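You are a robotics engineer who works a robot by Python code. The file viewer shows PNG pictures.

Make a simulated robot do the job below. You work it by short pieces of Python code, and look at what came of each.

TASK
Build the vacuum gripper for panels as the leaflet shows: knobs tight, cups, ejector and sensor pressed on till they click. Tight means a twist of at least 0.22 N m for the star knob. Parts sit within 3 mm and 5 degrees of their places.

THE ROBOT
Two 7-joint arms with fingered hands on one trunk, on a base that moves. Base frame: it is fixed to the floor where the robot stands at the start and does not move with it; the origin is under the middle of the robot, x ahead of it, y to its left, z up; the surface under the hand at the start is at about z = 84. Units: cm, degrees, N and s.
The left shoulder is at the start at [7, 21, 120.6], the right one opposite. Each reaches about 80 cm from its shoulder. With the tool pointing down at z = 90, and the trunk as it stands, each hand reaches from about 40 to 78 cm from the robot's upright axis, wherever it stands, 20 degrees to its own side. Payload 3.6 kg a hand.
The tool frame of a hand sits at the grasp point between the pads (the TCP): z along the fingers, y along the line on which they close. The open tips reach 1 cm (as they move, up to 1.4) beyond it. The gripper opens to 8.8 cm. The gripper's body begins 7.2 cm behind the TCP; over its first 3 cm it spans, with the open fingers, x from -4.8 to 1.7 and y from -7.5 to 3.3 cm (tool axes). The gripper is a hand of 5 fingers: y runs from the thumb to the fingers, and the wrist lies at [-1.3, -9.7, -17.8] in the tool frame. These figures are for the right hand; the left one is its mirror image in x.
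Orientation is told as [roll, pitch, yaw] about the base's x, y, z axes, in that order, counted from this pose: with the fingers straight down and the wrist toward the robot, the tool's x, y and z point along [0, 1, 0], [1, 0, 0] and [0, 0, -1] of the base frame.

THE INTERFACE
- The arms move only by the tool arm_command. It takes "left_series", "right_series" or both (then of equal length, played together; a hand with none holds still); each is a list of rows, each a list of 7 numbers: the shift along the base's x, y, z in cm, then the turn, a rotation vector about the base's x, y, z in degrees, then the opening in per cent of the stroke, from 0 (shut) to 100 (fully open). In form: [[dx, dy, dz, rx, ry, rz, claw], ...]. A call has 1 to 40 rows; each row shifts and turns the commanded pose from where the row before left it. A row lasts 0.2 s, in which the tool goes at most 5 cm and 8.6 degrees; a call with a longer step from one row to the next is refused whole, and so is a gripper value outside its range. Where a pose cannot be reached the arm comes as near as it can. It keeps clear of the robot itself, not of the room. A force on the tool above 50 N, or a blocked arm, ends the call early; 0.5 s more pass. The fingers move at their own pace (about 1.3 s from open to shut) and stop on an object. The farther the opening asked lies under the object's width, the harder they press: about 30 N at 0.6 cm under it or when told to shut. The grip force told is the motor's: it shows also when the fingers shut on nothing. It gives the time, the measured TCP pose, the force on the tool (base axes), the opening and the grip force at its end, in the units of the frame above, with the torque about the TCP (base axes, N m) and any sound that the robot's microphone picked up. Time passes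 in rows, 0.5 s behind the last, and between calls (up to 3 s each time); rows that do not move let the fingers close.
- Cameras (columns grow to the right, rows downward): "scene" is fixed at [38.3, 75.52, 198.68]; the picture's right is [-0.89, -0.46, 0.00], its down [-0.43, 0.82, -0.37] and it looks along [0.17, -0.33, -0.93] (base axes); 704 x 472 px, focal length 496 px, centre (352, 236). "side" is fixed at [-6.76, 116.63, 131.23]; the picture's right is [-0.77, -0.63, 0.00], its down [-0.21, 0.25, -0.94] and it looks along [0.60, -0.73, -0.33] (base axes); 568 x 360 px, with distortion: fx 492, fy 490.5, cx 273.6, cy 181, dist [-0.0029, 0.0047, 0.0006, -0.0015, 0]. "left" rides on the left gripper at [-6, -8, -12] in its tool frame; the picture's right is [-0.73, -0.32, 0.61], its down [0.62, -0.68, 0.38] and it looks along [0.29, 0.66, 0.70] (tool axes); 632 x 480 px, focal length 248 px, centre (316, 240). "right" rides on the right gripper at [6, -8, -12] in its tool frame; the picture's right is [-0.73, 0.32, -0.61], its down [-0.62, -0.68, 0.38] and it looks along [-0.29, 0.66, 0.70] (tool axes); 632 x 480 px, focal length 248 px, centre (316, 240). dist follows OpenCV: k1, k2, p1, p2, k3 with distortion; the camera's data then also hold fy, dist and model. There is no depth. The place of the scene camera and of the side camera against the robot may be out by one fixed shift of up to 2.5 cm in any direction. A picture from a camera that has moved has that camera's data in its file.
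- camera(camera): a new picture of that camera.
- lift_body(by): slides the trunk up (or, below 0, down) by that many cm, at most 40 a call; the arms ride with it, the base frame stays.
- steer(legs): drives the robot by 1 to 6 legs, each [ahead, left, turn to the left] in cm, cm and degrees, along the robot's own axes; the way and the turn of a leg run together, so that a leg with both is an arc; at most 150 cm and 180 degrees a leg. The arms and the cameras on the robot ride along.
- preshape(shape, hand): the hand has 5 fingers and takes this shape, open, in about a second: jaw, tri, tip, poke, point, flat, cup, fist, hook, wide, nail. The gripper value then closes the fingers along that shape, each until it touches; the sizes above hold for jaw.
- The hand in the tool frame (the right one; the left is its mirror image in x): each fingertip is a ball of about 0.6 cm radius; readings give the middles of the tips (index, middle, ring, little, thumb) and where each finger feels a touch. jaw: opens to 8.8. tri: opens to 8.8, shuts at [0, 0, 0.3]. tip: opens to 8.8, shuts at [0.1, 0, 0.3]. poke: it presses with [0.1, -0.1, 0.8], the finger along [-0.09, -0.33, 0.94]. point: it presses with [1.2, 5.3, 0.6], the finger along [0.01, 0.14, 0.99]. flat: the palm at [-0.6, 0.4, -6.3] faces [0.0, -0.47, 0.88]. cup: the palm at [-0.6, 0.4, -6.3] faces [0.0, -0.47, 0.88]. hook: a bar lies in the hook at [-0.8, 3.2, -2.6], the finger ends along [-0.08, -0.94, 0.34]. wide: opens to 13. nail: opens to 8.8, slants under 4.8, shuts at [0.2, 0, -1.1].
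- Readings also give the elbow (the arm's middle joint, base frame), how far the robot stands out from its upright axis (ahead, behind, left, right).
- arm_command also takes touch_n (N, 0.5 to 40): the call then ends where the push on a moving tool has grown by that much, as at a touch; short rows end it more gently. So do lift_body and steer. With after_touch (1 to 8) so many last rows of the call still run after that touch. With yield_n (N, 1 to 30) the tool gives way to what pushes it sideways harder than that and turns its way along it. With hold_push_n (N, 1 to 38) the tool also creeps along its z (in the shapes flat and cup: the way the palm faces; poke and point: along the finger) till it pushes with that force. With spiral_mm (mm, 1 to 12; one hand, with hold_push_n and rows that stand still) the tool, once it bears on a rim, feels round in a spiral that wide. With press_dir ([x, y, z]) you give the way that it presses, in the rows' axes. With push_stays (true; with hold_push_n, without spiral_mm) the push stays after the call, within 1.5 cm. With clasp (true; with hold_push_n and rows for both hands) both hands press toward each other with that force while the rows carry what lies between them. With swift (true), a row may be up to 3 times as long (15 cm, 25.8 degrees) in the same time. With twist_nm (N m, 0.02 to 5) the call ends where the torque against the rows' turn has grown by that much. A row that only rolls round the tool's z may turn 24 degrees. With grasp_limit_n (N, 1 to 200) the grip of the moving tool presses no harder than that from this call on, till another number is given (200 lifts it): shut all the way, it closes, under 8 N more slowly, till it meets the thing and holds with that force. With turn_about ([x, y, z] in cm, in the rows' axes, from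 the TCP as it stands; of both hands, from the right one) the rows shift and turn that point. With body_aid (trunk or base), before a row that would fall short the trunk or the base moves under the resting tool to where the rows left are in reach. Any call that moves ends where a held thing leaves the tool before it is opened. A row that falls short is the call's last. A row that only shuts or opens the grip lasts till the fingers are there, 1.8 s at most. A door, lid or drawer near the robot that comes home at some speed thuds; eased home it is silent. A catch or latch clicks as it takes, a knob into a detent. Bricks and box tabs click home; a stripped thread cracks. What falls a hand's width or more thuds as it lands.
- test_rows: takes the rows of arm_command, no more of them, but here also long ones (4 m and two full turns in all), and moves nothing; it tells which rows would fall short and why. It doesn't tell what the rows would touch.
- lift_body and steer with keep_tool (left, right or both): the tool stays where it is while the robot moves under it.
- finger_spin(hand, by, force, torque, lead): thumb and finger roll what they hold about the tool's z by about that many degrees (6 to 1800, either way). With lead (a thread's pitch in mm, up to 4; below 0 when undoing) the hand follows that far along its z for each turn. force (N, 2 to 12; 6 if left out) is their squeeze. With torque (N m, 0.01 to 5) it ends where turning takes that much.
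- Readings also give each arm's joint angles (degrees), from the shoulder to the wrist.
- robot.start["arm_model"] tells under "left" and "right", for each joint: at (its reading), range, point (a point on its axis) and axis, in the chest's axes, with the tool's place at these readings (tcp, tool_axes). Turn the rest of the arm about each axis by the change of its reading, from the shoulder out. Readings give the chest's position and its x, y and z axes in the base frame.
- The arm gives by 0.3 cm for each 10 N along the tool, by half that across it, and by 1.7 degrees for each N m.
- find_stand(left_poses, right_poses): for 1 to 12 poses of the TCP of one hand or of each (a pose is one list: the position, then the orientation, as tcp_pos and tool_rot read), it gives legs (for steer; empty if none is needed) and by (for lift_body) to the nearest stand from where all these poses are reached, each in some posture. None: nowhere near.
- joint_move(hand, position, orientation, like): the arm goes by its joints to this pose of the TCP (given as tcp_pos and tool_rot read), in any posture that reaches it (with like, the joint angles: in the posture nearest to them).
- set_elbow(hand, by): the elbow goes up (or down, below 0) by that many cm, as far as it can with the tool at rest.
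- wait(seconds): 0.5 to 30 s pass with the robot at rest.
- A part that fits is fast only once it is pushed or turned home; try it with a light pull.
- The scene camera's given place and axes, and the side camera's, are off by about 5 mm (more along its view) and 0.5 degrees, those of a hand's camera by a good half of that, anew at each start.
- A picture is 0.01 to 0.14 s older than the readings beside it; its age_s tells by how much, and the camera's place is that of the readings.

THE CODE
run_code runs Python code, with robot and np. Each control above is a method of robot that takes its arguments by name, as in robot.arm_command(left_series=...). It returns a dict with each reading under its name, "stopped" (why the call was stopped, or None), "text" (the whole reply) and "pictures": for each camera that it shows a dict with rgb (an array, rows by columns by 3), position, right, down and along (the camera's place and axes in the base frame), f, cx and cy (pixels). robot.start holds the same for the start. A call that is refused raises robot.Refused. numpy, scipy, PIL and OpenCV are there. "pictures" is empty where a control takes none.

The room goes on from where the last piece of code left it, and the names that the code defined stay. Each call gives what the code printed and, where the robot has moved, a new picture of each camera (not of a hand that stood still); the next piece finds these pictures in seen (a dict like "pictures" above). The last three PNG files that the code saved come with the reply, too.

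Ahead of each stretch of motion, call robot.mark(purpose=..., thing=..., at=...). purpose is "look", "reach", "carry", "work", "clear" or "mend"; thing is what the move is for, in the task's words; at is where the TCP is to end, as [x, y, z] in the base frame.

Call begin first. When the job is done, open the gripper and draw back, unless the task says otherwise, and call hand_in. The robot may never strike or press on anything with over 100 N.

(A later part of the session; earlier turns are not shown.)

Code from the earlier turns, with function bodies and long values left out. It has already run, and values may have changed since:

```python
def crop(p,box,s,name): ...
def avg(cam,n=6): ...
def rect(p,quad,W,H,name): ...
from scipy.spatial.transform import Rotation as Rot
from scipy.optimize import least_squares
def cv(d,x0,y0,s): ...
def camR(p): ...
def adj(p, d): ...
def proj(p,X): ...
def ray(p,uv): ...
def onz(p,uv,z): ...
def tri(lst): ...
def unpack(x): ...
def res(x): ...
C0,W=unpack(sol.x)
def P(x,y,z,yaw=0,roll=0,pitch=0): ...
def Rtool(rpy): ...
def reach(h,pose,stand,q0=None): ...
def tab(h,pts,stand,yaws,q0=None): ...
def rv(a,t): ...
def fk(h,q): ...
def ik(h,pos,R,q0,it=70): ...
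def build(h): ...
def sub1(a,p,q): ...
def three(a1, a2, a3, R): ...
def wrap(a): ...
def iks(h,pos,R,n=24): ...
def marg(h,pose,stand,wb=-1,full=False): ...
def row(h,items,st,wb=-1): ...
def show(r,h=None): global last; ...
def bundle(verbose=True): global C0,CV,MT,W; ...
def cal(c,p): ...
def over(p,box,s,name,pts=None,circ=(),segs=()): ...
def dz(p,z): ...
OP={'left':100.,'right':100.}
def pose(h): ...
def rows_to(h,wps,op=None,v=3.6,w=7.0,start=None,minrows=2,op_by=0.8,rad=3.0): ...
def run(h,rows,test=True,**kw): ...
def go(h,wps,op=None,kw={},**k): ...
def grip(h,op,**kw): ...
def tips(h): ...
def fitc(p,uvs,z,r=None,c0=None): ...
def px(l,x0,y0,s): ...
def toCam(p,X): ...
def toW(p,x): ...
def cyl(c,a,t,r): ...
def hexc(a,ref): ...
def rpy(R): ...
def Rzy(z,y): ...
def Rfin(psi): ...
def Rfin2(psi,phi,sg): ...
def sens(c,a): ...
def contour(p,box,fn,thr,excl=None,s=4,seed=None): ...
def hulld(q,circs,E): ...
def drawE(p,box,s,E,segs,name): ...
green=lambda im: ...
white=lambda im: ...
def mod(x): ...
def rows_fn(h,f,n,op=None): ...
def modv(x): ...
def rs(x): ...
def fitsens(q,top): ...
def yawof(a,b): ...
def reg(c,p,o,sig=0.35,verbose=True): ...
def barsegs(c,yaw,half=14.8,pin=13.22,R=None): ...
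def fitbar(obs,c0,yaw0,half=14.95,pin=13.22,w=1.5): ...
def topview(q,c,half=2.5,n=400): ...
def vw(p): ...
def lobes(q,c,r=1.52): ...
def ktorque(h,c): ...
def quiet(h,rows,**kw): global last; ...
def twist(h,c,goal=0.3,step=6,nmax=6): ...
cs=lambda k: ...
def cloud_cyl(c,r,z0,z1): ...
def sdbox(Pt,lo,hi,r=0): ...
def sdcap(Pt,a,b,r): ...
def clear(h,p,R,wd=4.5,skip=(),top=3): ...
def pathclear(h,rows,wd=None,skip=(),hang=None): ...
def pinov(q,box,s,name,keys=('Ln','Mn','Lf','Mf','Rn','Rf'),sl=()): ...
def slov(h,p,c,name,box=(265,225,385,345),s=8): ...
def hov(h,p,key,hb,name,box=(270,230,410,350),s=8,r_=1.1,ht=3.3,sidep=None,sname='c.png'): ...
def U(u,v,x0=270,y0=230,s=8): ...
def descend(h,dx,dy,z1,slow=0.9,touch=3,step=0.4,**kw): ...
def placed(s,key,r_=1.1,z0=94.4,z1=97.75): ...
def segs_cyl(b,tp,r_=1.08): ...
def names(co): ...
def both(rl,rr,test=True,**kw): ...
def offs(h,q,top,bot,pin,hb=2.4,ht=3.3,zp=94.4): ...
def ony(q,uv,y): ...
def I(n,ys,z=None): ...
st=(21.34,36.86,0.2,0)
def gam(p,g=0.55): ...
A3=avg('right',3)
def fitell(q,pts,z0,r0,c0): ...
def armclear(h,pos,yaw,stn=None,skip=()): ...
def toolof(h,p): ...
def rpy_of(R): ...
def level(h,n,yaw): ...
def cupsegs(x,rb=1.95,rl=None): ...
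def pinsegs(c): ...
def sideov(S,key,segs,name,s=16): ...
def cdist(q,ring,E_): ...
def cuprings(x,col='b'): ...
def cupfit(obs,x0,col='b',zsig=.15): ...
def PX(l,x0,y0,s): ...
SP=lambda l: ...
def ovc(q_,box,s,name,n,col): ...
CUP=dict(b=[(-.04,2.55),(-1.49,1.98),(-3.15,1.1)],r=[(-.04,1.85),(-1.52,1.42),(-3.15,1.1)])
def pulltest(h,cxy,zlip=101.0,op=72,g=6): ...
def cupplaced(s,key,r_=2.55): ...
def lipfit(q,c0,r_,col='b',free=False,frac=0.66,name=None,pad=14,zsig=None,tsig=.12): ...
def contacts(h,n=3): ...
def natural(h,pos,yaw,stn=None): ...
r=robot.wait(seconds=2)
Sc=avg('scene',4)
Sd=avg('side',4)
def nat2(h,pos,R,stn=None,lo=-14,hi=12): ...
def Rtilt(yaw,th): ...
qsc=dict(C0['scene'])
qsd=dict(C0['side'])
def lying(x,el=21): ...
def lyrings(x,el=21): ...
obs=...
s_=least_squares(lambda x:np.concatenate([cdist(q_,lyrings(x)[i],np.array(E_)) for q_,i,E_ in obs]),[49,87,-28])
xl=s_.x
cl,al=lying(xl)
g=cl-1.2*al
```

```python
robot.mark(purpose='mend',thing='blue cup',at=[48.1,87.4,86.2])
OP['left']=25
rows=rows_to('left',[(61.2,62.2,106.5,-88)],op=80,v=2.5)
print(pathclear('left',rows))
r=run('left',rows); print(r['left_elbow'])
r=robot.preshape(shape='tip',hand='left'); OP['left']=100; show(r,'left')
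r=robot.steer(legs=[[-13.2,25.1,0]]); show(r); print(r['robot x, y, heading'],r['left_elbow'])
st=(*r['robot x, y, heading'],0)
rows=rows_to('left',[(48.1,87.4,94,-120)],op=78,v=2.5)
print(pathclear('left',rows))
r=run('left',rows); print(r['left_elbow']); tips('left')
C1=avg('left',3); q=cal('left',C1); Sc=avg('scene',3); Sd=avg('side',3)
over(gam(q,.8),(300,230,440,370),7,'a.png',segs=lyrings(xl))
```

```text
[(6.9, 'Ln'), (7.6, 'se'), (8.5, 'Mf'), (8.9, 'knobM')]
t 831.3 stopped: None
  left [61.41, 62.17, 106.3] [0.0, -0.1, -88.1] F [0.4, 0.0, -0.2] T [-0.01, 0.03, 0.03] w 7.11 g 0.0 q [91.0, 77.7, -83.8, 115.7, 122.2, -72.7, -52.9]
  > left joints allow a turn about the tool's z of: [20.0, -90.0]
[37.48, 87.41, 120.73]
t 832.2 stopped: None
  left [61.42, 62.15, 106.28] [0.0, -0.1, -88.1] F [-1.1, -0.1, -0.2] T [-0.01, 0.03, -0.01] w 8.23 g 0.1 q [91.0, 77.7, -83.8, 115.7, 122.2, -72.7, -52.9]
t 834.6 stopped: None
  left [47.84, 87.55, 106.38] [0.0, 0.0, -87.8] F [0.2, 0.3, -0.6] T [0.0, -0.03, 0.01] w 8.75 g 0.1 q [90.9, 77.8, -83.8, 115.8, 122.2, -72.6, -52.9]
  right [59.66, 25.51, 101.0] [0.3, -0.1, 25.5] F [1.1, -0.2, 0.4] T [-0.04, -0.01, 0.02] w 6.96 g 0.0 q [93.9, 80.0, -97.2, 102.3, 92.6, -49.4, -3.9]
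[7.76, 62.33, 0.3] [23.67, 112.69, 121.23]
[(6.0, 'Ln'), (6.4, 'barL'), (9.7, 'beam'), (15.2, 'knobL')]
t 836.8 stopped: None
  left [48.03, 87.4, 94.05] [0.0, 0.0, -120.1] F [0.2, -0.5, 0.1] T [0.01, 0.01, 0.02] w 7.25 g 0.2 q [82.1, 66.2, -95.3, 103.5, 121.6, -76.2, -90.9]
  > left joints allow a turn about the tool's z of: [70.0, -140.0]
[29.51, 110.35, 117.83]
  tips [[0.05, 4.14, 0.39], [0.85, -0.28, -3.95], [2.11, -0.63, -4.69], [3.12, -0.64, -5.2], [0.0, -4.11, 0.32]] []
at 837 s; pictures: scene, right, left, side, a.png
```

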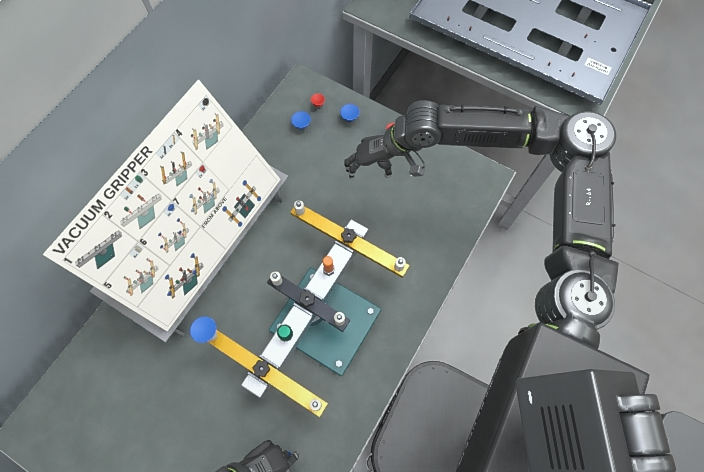

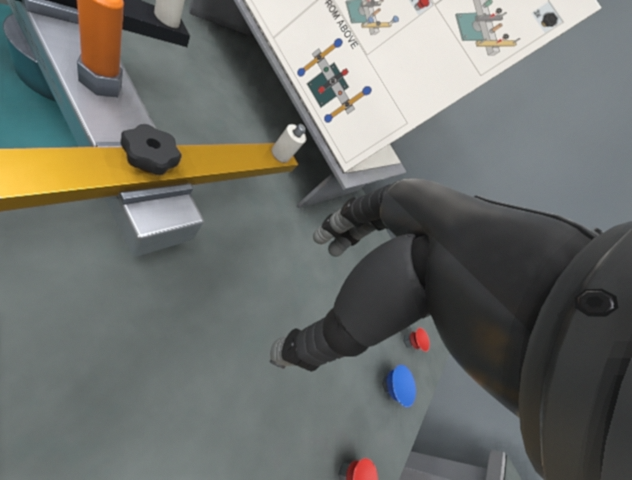

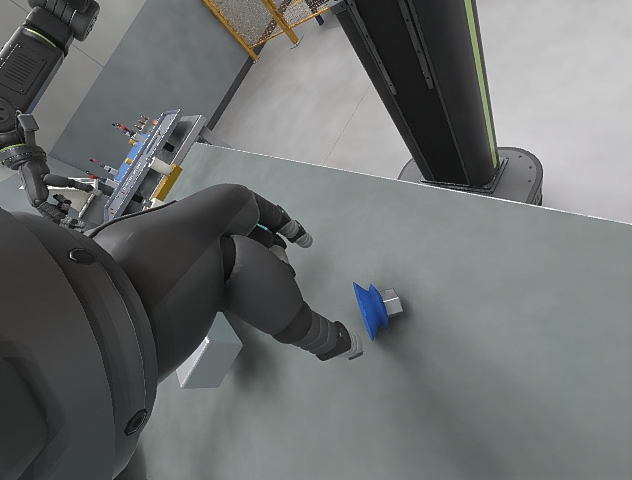

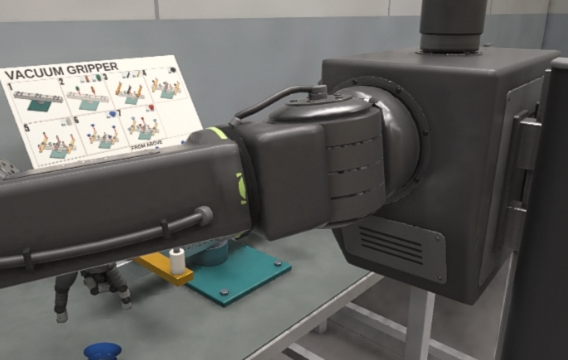

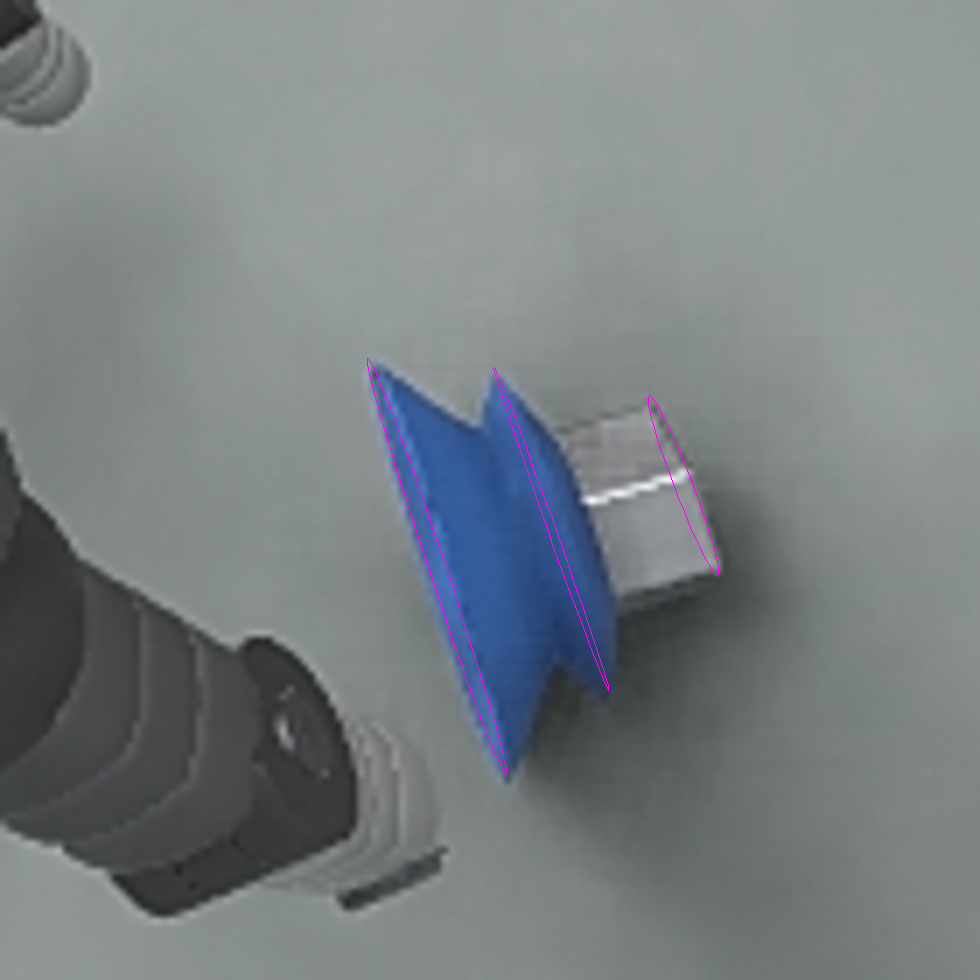

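```python
cl,al=lying(xl); gc=cl-1.06*al; t=toolof('left',C1)[0]; print(gc,t,pose('left')[0])
def rows_path(h,poses,op,start=None,vmax=2.5,wmax=6):
    """poses: list of (pos,R) closely spaced; resampled with eased speed"""
    p0,R_=start or pose(h); Ps=[p0]+[np.array(a,float) for a,_ in poses]; Rs=[R_]+[b for _,b in poses]
    L=np.r_[0,np.cumsum([max(np.linalg.norm(Ps[i+1]-Ps[i])/vmax,np.degrees(Rot.from_matrix(Rs[i+1]@Rs[i].T).magnitude())/wmax)+1e-6 for i in range(len(Ps)-1)])]
    n=int(np.ceil(L[-1]+3)); k=np.arange(n)+.5; sp=np.minimum(1,np.minimum(k/2.5,(n-k)/3.5)); s=np.r_[0,np.cumsum(sp)]/sp.sum()*L[-1]; s[-1]=L[-1]
    from scipy.spatial.transform import Slerp
    Ri=Slerp(L,Rot.from_matrix(Rs))(np.clip(s,0,L[-1])); Pi=np.array([np.interp(s,L,np.array(Ps)[:,j]) for j in range(3)]).T
    return [[*map(float,Pi[i+1]-Pi[i]),*map(float,(Ri[i+1]*Ri[i].inv()).as_rotvec(degrees=True)),float(op)] for i in range(n)]
Rp=Rtilt(-130,0); pp=gc+[0,0,.2]
r1=rows_path('left',[(pp+[0,0,4],Rtilt(-128,0)),(pp,Rp)],74)
print(nat2('left',pp,Rp))
for yf in (-130,-115,-100):
    ps=[(pp+[0,0,1.5],Rp)]+[(pp+[5*f,1.0*f,1.5+.8*np.sin(np.pi*f)],Rtilt(-130+(yf+130)*f,-62*f)) for f in np.linspace(.1,1,10)]
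    r2=rows_path('left',ps,0,start=(pp,Rp))
    print(yf,len(r1),len(r2),robot.test_rows(left_series=r1+r2)['text'][:330])
    for a,b in ps[::3]+ps[-1:]: print('    ',nat2('left',a,b))
```

```text
[48.2  87.34 86.  ] [48.08 87.5  93.95] [48.03 87.4  94.05]
(16, array([  94.,   53., -128.,   93.,  133.,  -64., -114.]), array([ 35., 106., 120.]))
-130 7 14 every row is in reach
left fingertips at the last pose, as now bent (base frame): [[50.9, 84.9, 87.5], [51.1, 90.6, 90.3], [51.3, 90.8, 91.8], [51.4, 90.9, 92.9], [56.1, 91.3, 87.6]]
     (16, array([  98.,   53., -131.,   94.,  135.,  -64., -114.]), array([ 35., 106., 122.]))
     (23, array([  94.,   64., -123.,   98.,  135.,  -57., -128.]), array([ 30., 110., 120.]))
     (25, array([  71.,   72.,  -98.,   98.,  138.,  -54., -146.]), array([ 26., 111., 116.]))
     (9, array([  21.,   67.,  -42.,   93.,  135.,  -60., -163.]), array([ 21., 111., 109.]))
     (0, array([  18.,   65.,  -40.,   90.,  140.,  -60., -171.]), array([ 21., 110., 107.]))
-115 7 15 every row is in reach
left fingertips at the last pose, as now bent (base frame): [[51.9, 84.4, 87.5], [50.6, 89.9, 90.3], [50.7, 90.2, 91.7], [50.8, 90.2, 92.9], [55.3, 91.9, 87.5]]
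     (16, array([  98.,   53., -131.,   94.,  135.,  -64., -114.]), array([ 35., 106., 122.]))
     (22, array([  82.,   68., -108.,  100.,  128.,  -58., -120.]), array([ 28., 111., 118.]))
     (32, array([  49.,   75.,  -73.,  103.,  129.,  -49., -134.]), array([ 23., 112., 114.]))
     (21, array([   1.,   65.,  -21.,  102.,  125.,  -48., -150.]), array([ 17., 110., 107.]))
     (5, array([   3.,   68.,  -29.,  101.,  140.,  -41., -166.]), array([ 18., 111., 108.]))
-100 7 16 left hand would fall short: row 21 (row 21: joint 7 at its end (1 is at the shoulder); short by 0.3 cm and 3.0 degrees; another posture of the arm reaches the last pose; with body_aid the robot looks for a place from which the rows are in reach)
left fingertips at the last pose, as now bent (base frame): [[52.9, 84.1, 87.5], [50
     (16, array([  98.,   53., -131.,   94.,  135.,  -64., -114.]), array([ 35., 106., 122.]))
     (26, array([  83.,   69., -109.,  102.,  127.,  -54., -116.]), array([ 28., 111., 118.]))
     (35, array([  23.,   74.,  -46.,  108.,  117.,  -45., -121.]), array([ 21., 112., 112.]))
     (33, array([  -9.,   65.,  -16.,  111.,  116.,  -31., -137.]), array([ 15., 111., 107.]))
     (19, array([  80.,   77., -127.,  111., -134.,  -21.,  124.]), array([ 23., 113., 117.]))
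at 837 s; pictures: scene, side
```

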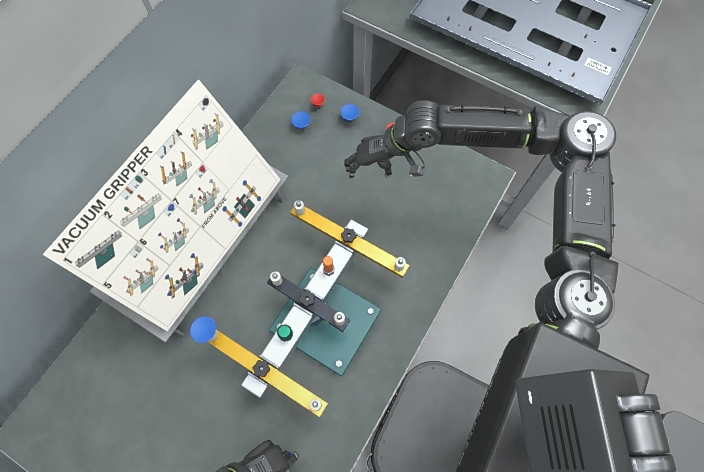

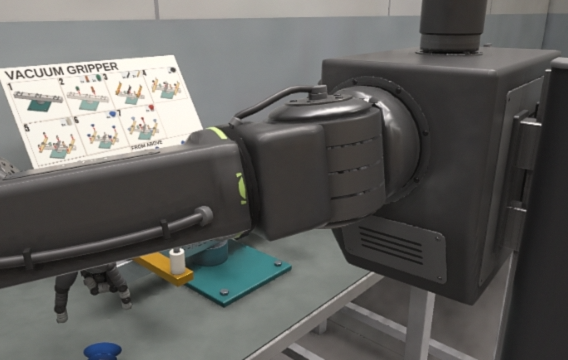

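```python
Rp=Rtilt(-130,8); pp=gc-0.2*Rp[:,2]; p=pose('left')[0]; off=p-t
r1=rows_path('left',[(pp+off-4*Rp[:,2],Rtilt(-127,4)),(pp+off,Rp)],72,vmax=1.5)
r=run('left',r1,touch_n=4); tips('left')
C2=avg('left',3); q=cal('left',C2); t2,R2=toolof('left',C2); Sd=avg('side',3)
print(R2.T@(gc-t2))
over(gam(q,.8),(270,215,410,355),7,'a.png',segs=lyrings(xl),pts=dict(g=gc)); crop(Sd,(50,290,160,360),9,'b.png')
```

```text
t 840.7 stopped: None
  left [48.22, 87.11, 86.33] [-8.2, 0.0, -129.8] F [-0.2, -0.1, 0.4] T [0.04, 0.01, 0.02] w 6.42 g 0.0 q [85.6, 52.1, -114.8, 90.0, 125.4, -74.4, -103.1]
  > left joints allow a turn about the tool's z of: [50.0, -70.0]
  tips [[0.04, 3.68, 0.42], [0.71, -0.34, -3.91], [2.17, -0.6, -4.6], [3.12, -0.64, -5.2], [0.0, -4.0, 0.22]] []
[-0.19 -0.05  0.36]
at 841 s; pictures: scene, left, side, a.png, b.png
```

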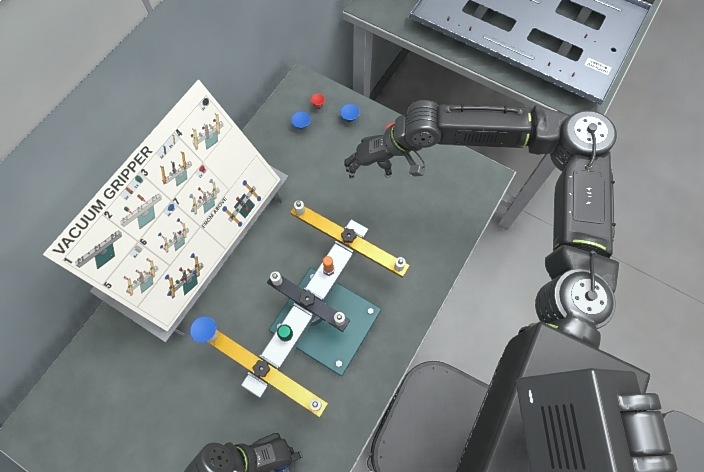

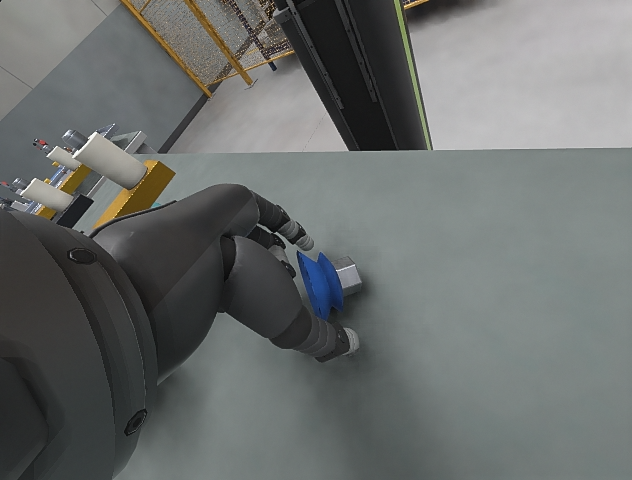

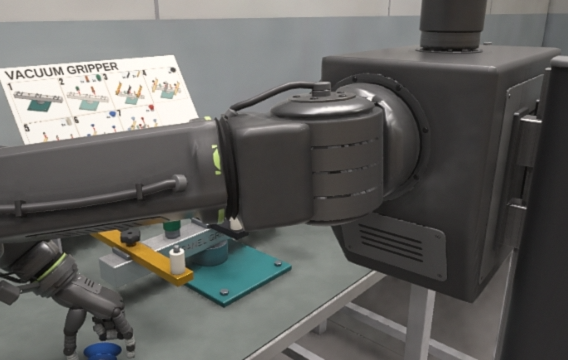

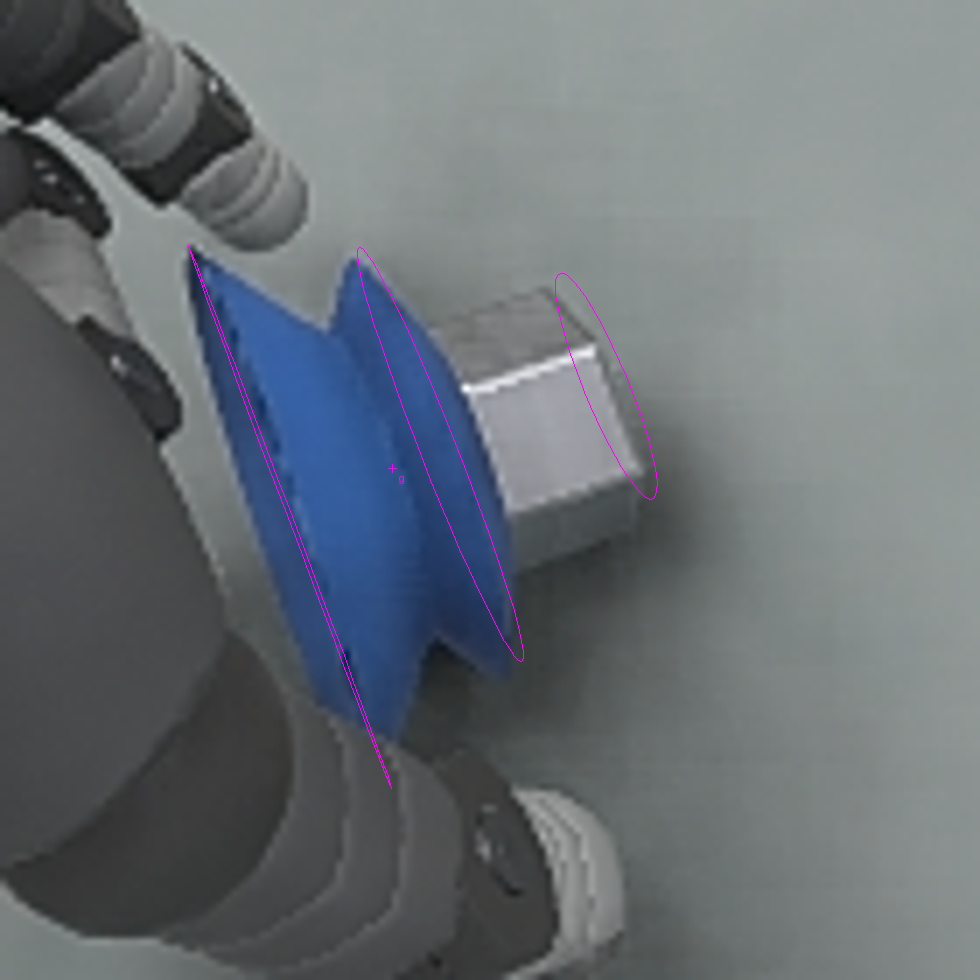

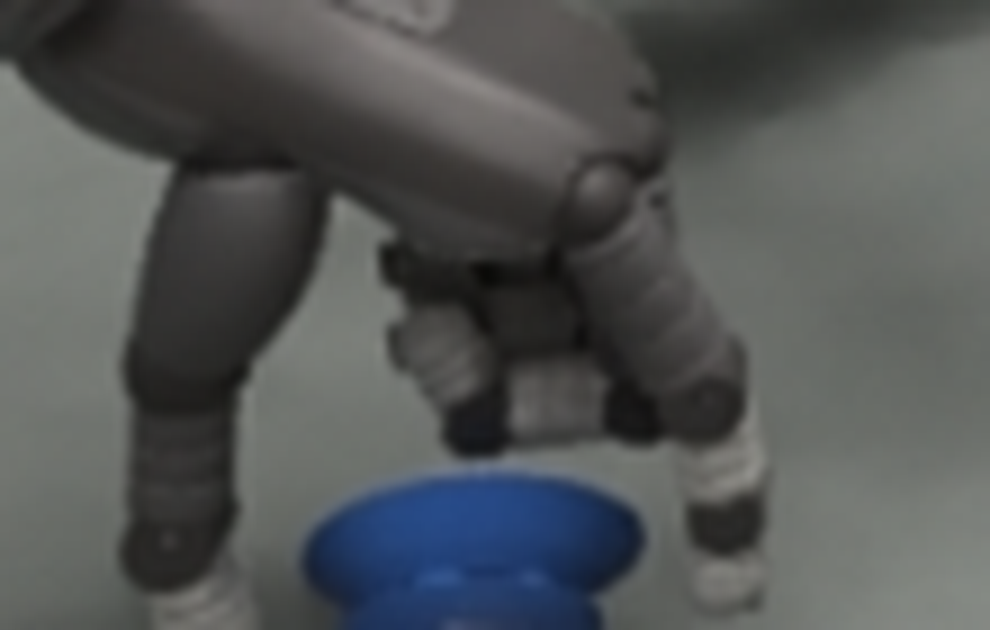

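```python
r=run('left',[[0,0,-0.1,0,0,0,64],[0,0,0,0,0,0,0]],test=False,grasp_limit_n=6); tips('left')
C3=avg('left',3); q=cal('left',C3); Sd=avg('side',3)
over(gam(q,.8),(270,215,410,355),7,'a.png',segs=lyrings(xl),pts=dict(g=gc)); crop(Sd,(50,290,160,360),9,'b.png')
```

```text
t 842.5 stopped: None
  left [48.23, 87.08, 86.08] [-8.2, 0.0, -129.8] F [-0.6, 0.8, 1.0] T [0.01, 0.0, -0.02] w 3.29 g 4.3 q [85.5, 52.2, -114.8, 90.1, 125.3, -74.4, -103.0]
  > left joints allow a turn about the tool's z of: [50.0, -70.0]
  tips [[-0.11, 1.74, 0.22], [0.71, -0.28, -4.12], [2.1, -0.54, -4.93], [3.03, -0.7, -5.4], [-0.04, -2.02, 0.15]] [('left_touch', [[0.33, 1.77, -0.36], [0.41, 1.22, -2.19], None, None, None])]
at 843 s; pictures: scene, left, side, a.png, b.png
```

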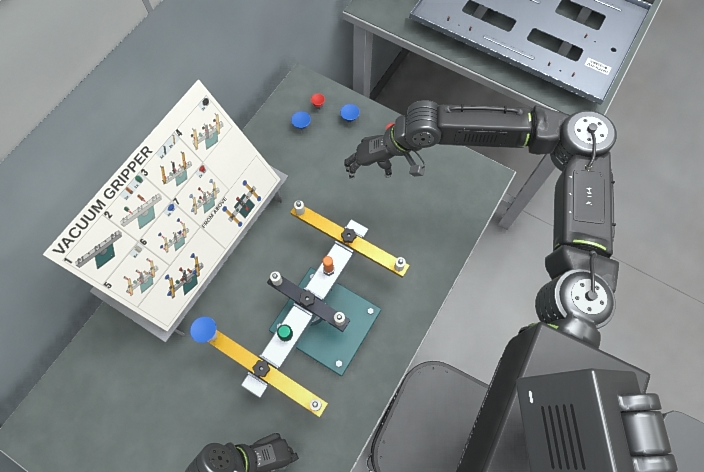

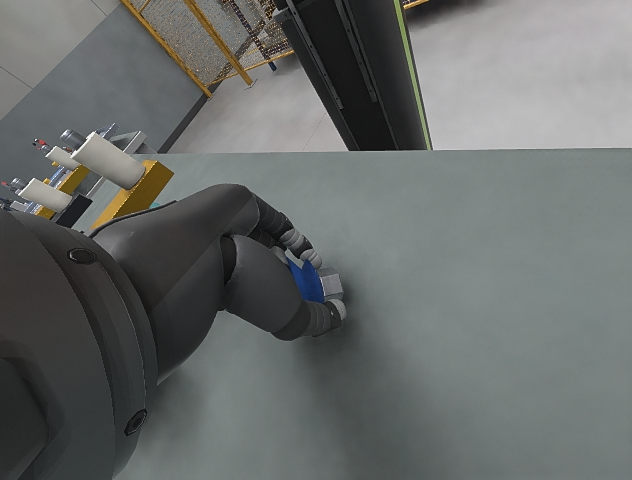

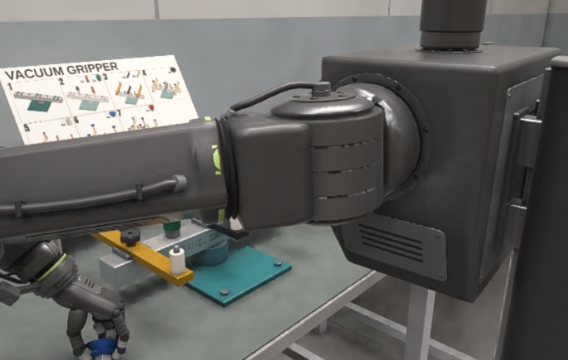

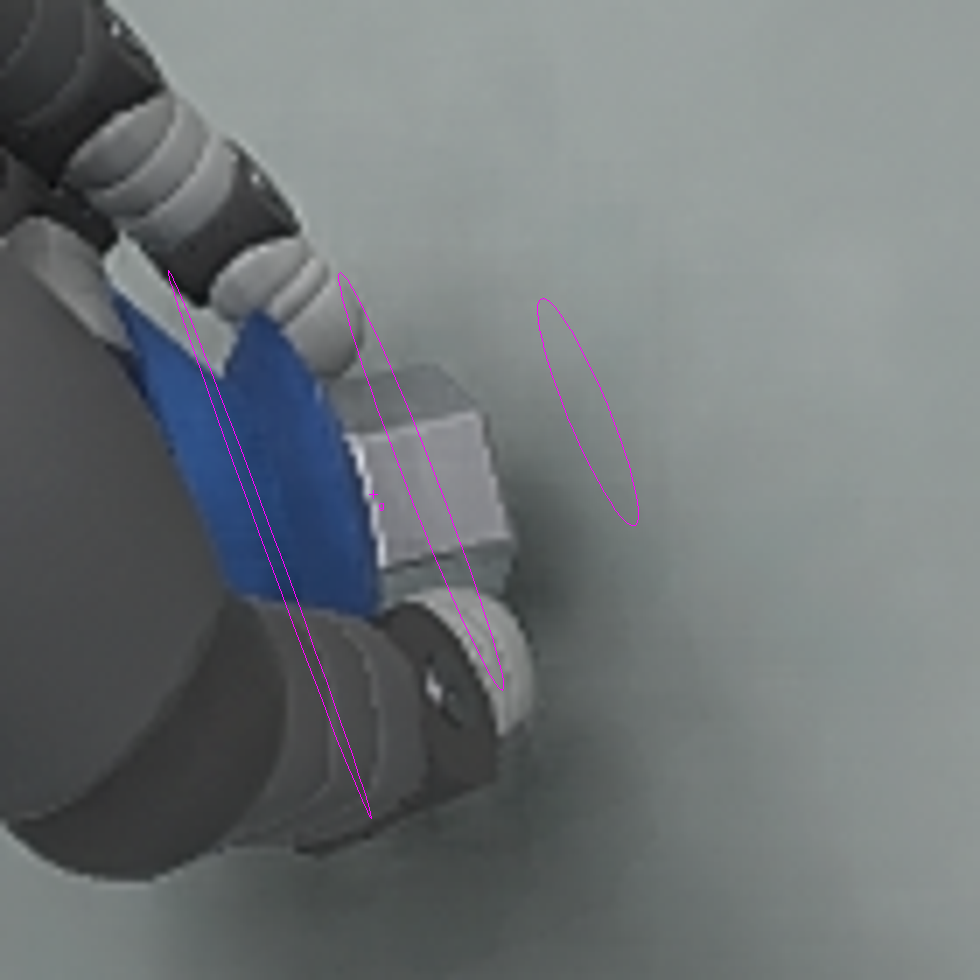

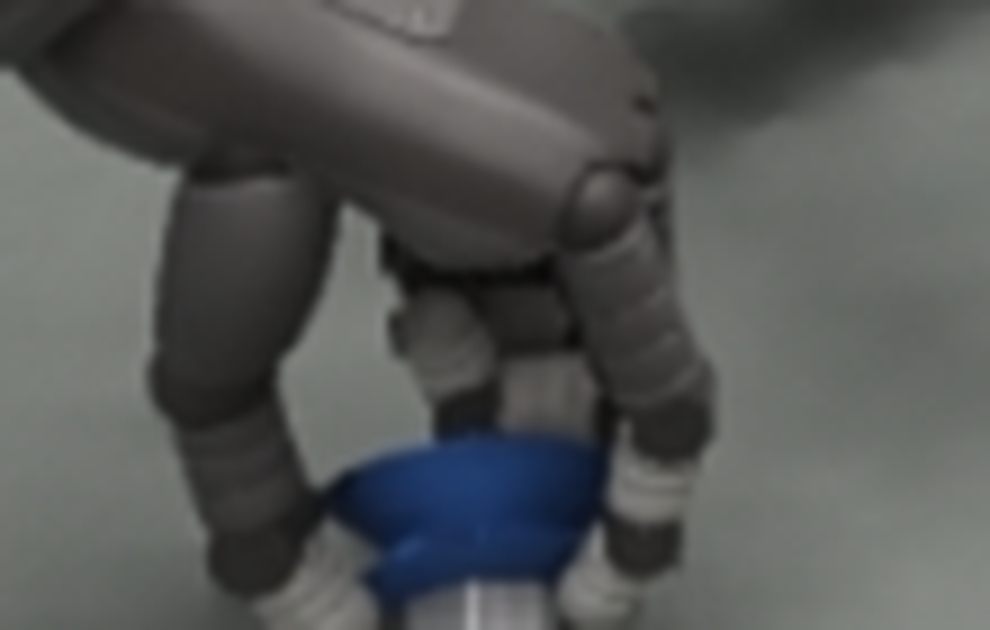

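```python
def frame(az,el,roll=0):
    az,el,roll=np.radians([az,el,roll]); a=np.array([np.cos(az)*np.cos(el),np.sin(az)*np.cos(el),np.sin(el)]); s=np.array([-np.sin(az),np.cos(az),0]); u=np.cross(a,s)
    return a,np.cos(roll)*s+np.sin(roll)*u,-np.sin(roll)*s+np.cos(roll)*u
def hexpts(x,t_):
    a,s,u=frame(*x[3:6]); an=np.radians(np.arange(7)*60); return x[:3]+a*t_+1.15*(np.cos(an)[:,None]*s+np.sin(an)[:,None]*u)
def fullsegs(x):
    a=frame(*x[3:6])[0]; h1,h2=hexpts(x,-3.15),hexpts(x,-2.05); return [cyl(x[:3],a,-.04,2.55),cyl(x[:3],a,-1.49,1.98),h1,h2]+[np.array([h1[i],h2[i]]) for i in range(6)]
def fitfull(obs,corners,x0,extra=None):
    def res(x):
        a=frame(*x[3:6])[0]; R_=[cyl(x[:3],a,t_,r_) for t_,r_ in CUP['b']]; o=[cdist(q_,R_[i],np.array(E_,float))/s_ for q_,i,E_,s_ in obs]
        for q_,t_,uv in corners:
            Pp=proj(q_,hexpts(x,t_)[:6]); j=np.argmin(np.linalg.norm(Pp-uv,axis=1)); o.append((Pp[j]-uv)/.5)
        if extra: o.append(np.atleast_1d(extra(x)))
        return np.concatenate(o)
    best=min((least_squares(res,np.r_[x0[:5],x0[5]+d_],x_scale=[.1,.1,.1,3,3,3]) for d_ in (0,20,40)),key=lambda s:s.cost); print(best.x,best.fun.round(1)); return best.x
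r=robot.wait(seconds=.5); last=r; tips('left'); print(r['left_width'],r['left_grip_force'])
C4=avg('left',3); q=cal('left',C4); t4,R4=toolof('left',C4); Sd=avg('side',3); qsd['rgb']=Sd['rgb']
crop(gam(C4,.8),(275,240,365,330),12,'a.png'); crop(Sd,(70,320,140,360),14,'b.png')
```

```text
tips [[-0.11, 1.46, 0.19], [0.61, -0.24, -4.61], [2.15, -0.62, -5.22], [3.05, -0.59, -5.52], [-0.15, -1.86, 0.25]] [('left_touch', [[0.38, 1.57, -0.38], [0.61, 1.65, -2.15], None, None, [0.31, -1.54, 0.02]])]
2.63 3.7
at 843 s; pictures: scene, left, side, a.png, b.png
```

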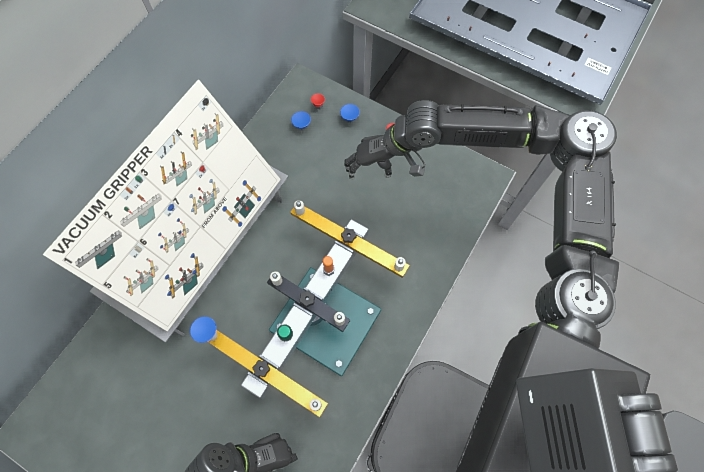

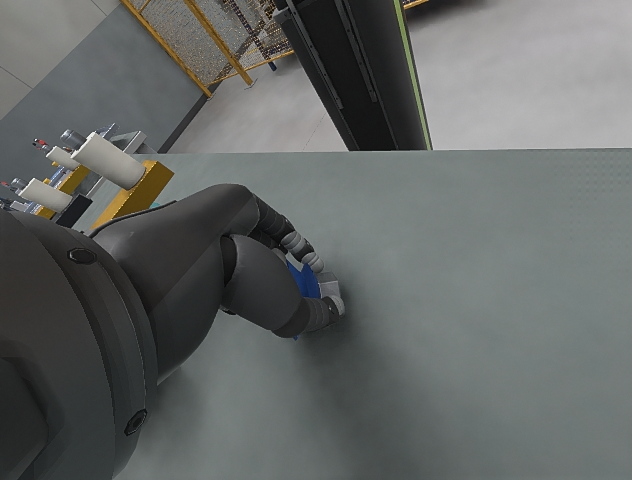

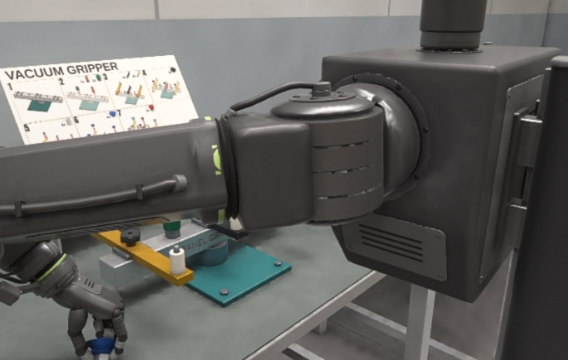

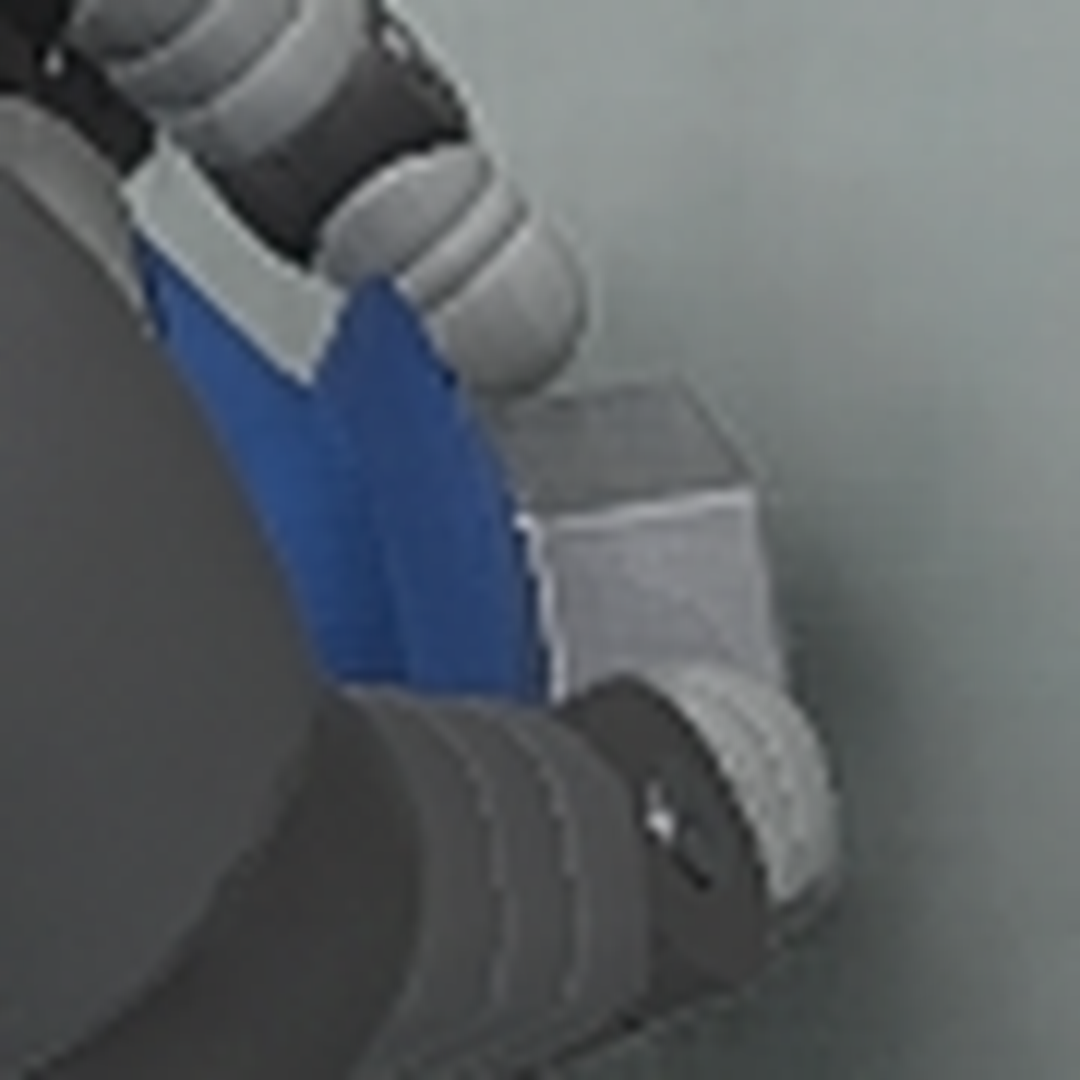

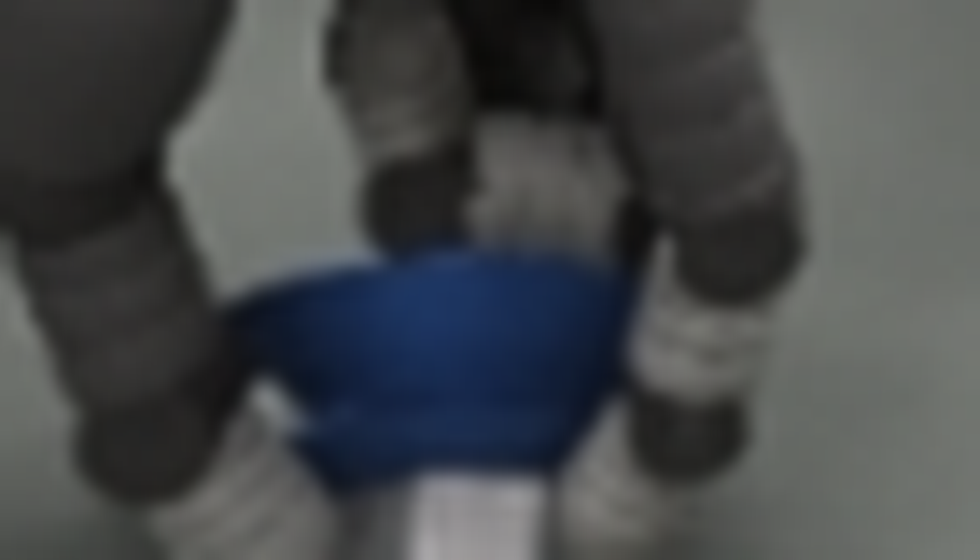

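```python
r=robot.wait(seconds=1.5); last=r; tips('left'); print(r['left_width'],r['left_grip_force'],r['left_mean force'])
C4=avg('left',3); q=cal('left',C4); t4,R4=toolof('left',C4); Sd=avg('side',3); qsd['rgb']=Sd['rgb']
crop(gam(C4,.8),(275,240,375,350),10,'a.png'); crop(Sd,(70,320,140,360),14,'b.png')
```

```text
tips [[-0.11, 1.08, 0.28], [0.63, -0.22, -4.73], [2.1, -0.36, -5.3], [3.08, -0.62, -5.73], [-0.09, -1.52, 0.25]] [('left_touch', [[0.18, 1.01, 0.35], [0.64, 1.18, -2.27], None, None, [0.24, -1.26, 0.23]])]
1.63 5.6 [-0.25, 0.57, 1.49]
at 845 s; pictures: scene, left, side, a.png, b.png
```

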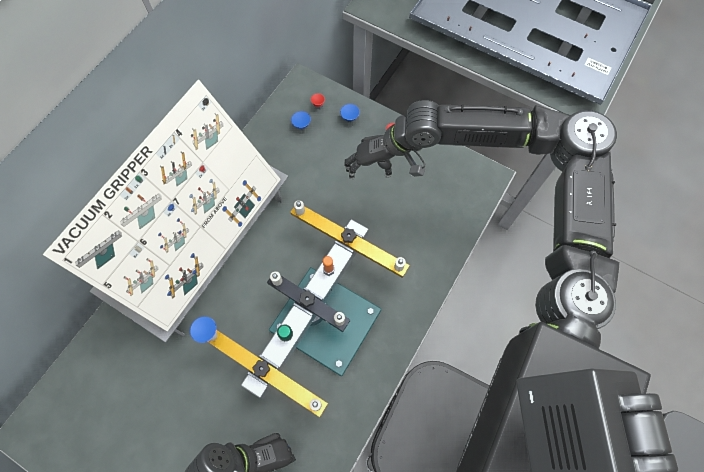

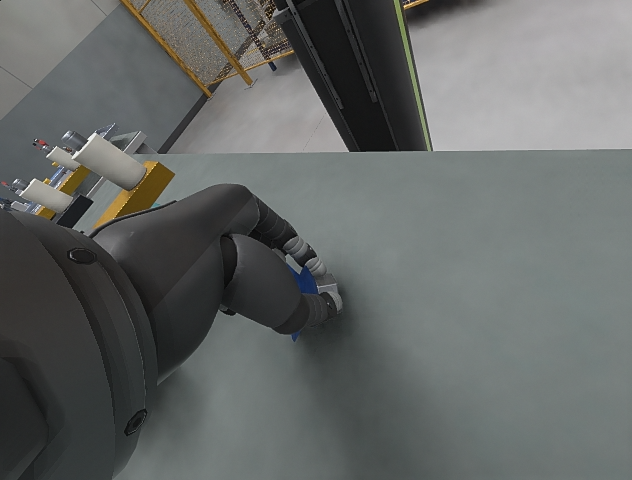

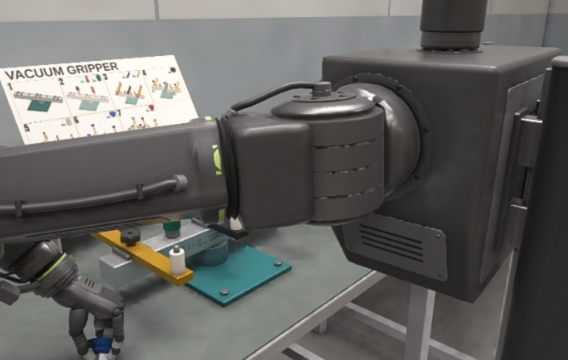

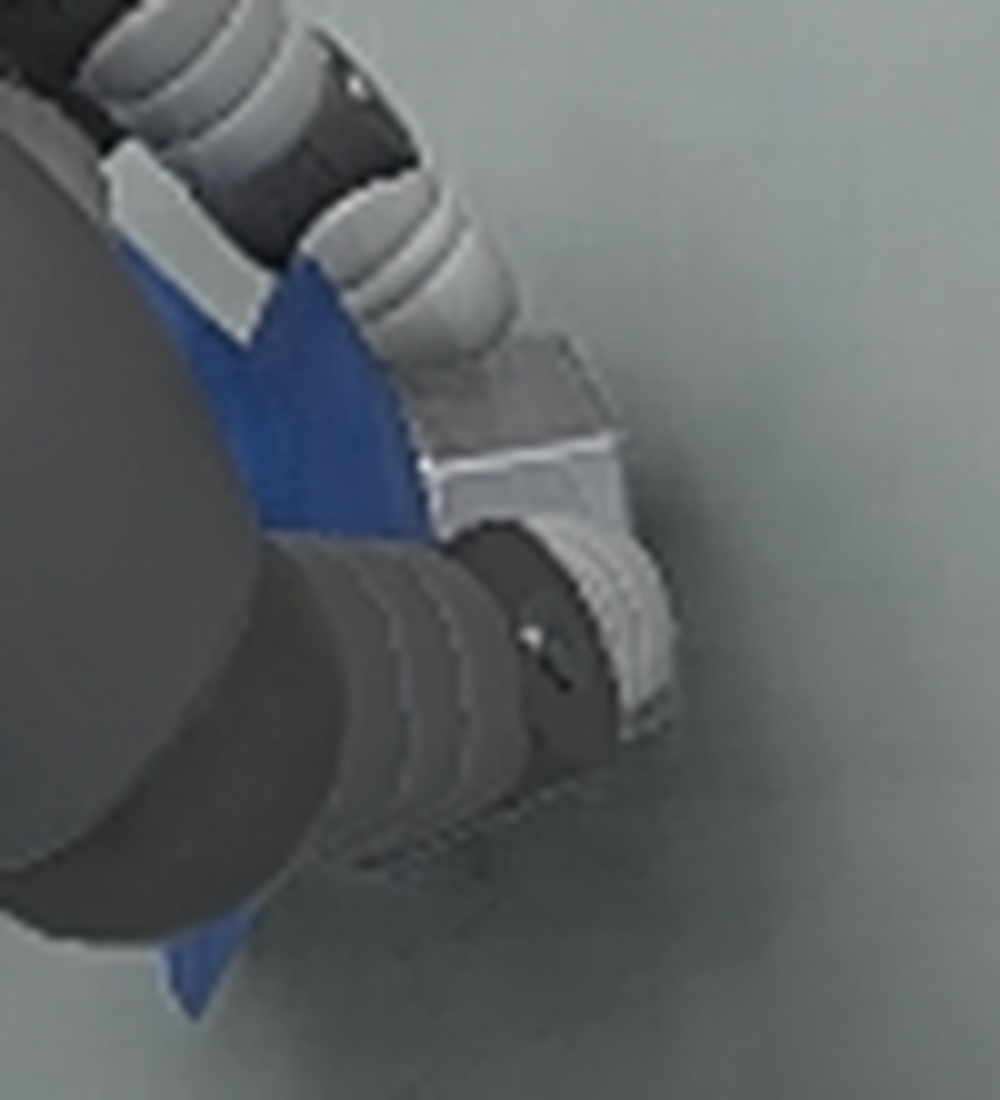

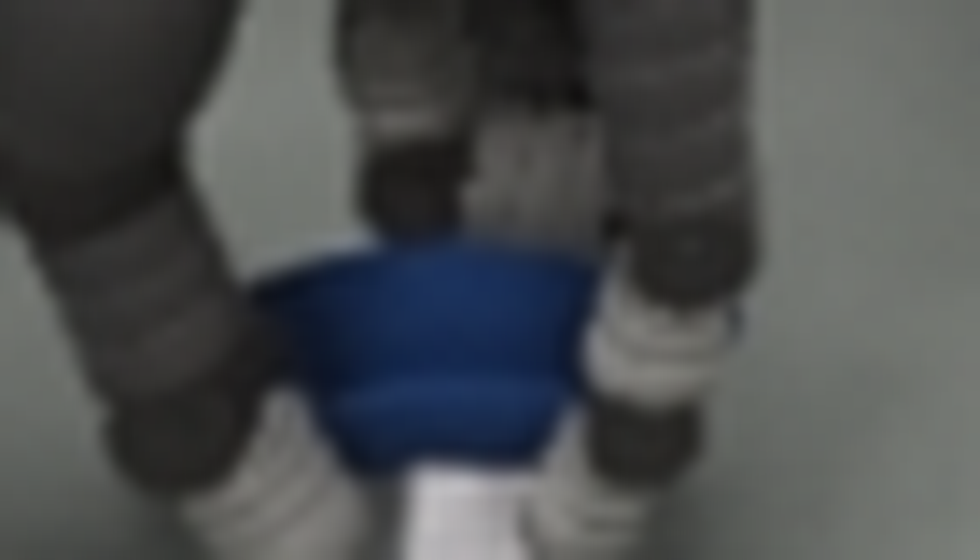

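```python
H=lambda l:PX(l,275,240,10)
obs=[(q,0,H([(113,232),(196,1025),(165,960)]),.6),(q,1,H([(303,255),(400,878)]),.6),(qsd,0,PX([(255,295),(330,262),(440,240),(560,252),(742,325)],70,320,14),.7)]
cor=[(q,-3.15,np.array(H([(563,333)])[0])),(q,-3.15,np.array(H([(622,438)])[0])),(q,-2.05,np.array(H([(428,468)])[0]))]
xf=fitfull(obs,cor,np.r_[cl+1.5*al*[1,1,0],-50,18,0])
over(gam(q,.8),(275,240,375,350),10,'a.png',segs=fullsegs(xf)); over(qsd,(70,320,140,360),14,'b.png',segs=fullsegs(xf))
a,s,u=frame(*xf[3:6]); print('lowest z',min(sg[:,2].min() for sg in fullsegs(xf)))
ft=np.array(last['left_fingertips'])
for j in (0,4):
    w=t4+R4@ft[j]-xf[:3]; print('tip in cup frame: axial %.2f s %.2f u %.2f'%(w@a,w@s,w@u),' angle',np.degrees(np.arctan2(w@u,w@s)).round(0), 'dz',(w-(w@a)*a)[2].round(2))
print('axis in tool',R4.T@a)
```

```text
[ 50.    85.43  86.24 -50.93  27.28  28.02] [ 2.9  2.   0.6  1.   1.7  0.9 -1.1 -0.6 -0.8 -0.1  2.6  1.5 -2.6 -0.1  1.4 -0.1]
lowest z 83.77200940118706
tip in cup frame: axial -2.28 s -0.80 u 1.44  angle 119.0 dz 0.8
tip in cup frame: axial -2.69 s 1.57 u 0.46  angle 16.0 dz 1.02
axis in tool [ 0.8   0.17 -0.58]
at 845 s; pictures: a.png, b.png
```

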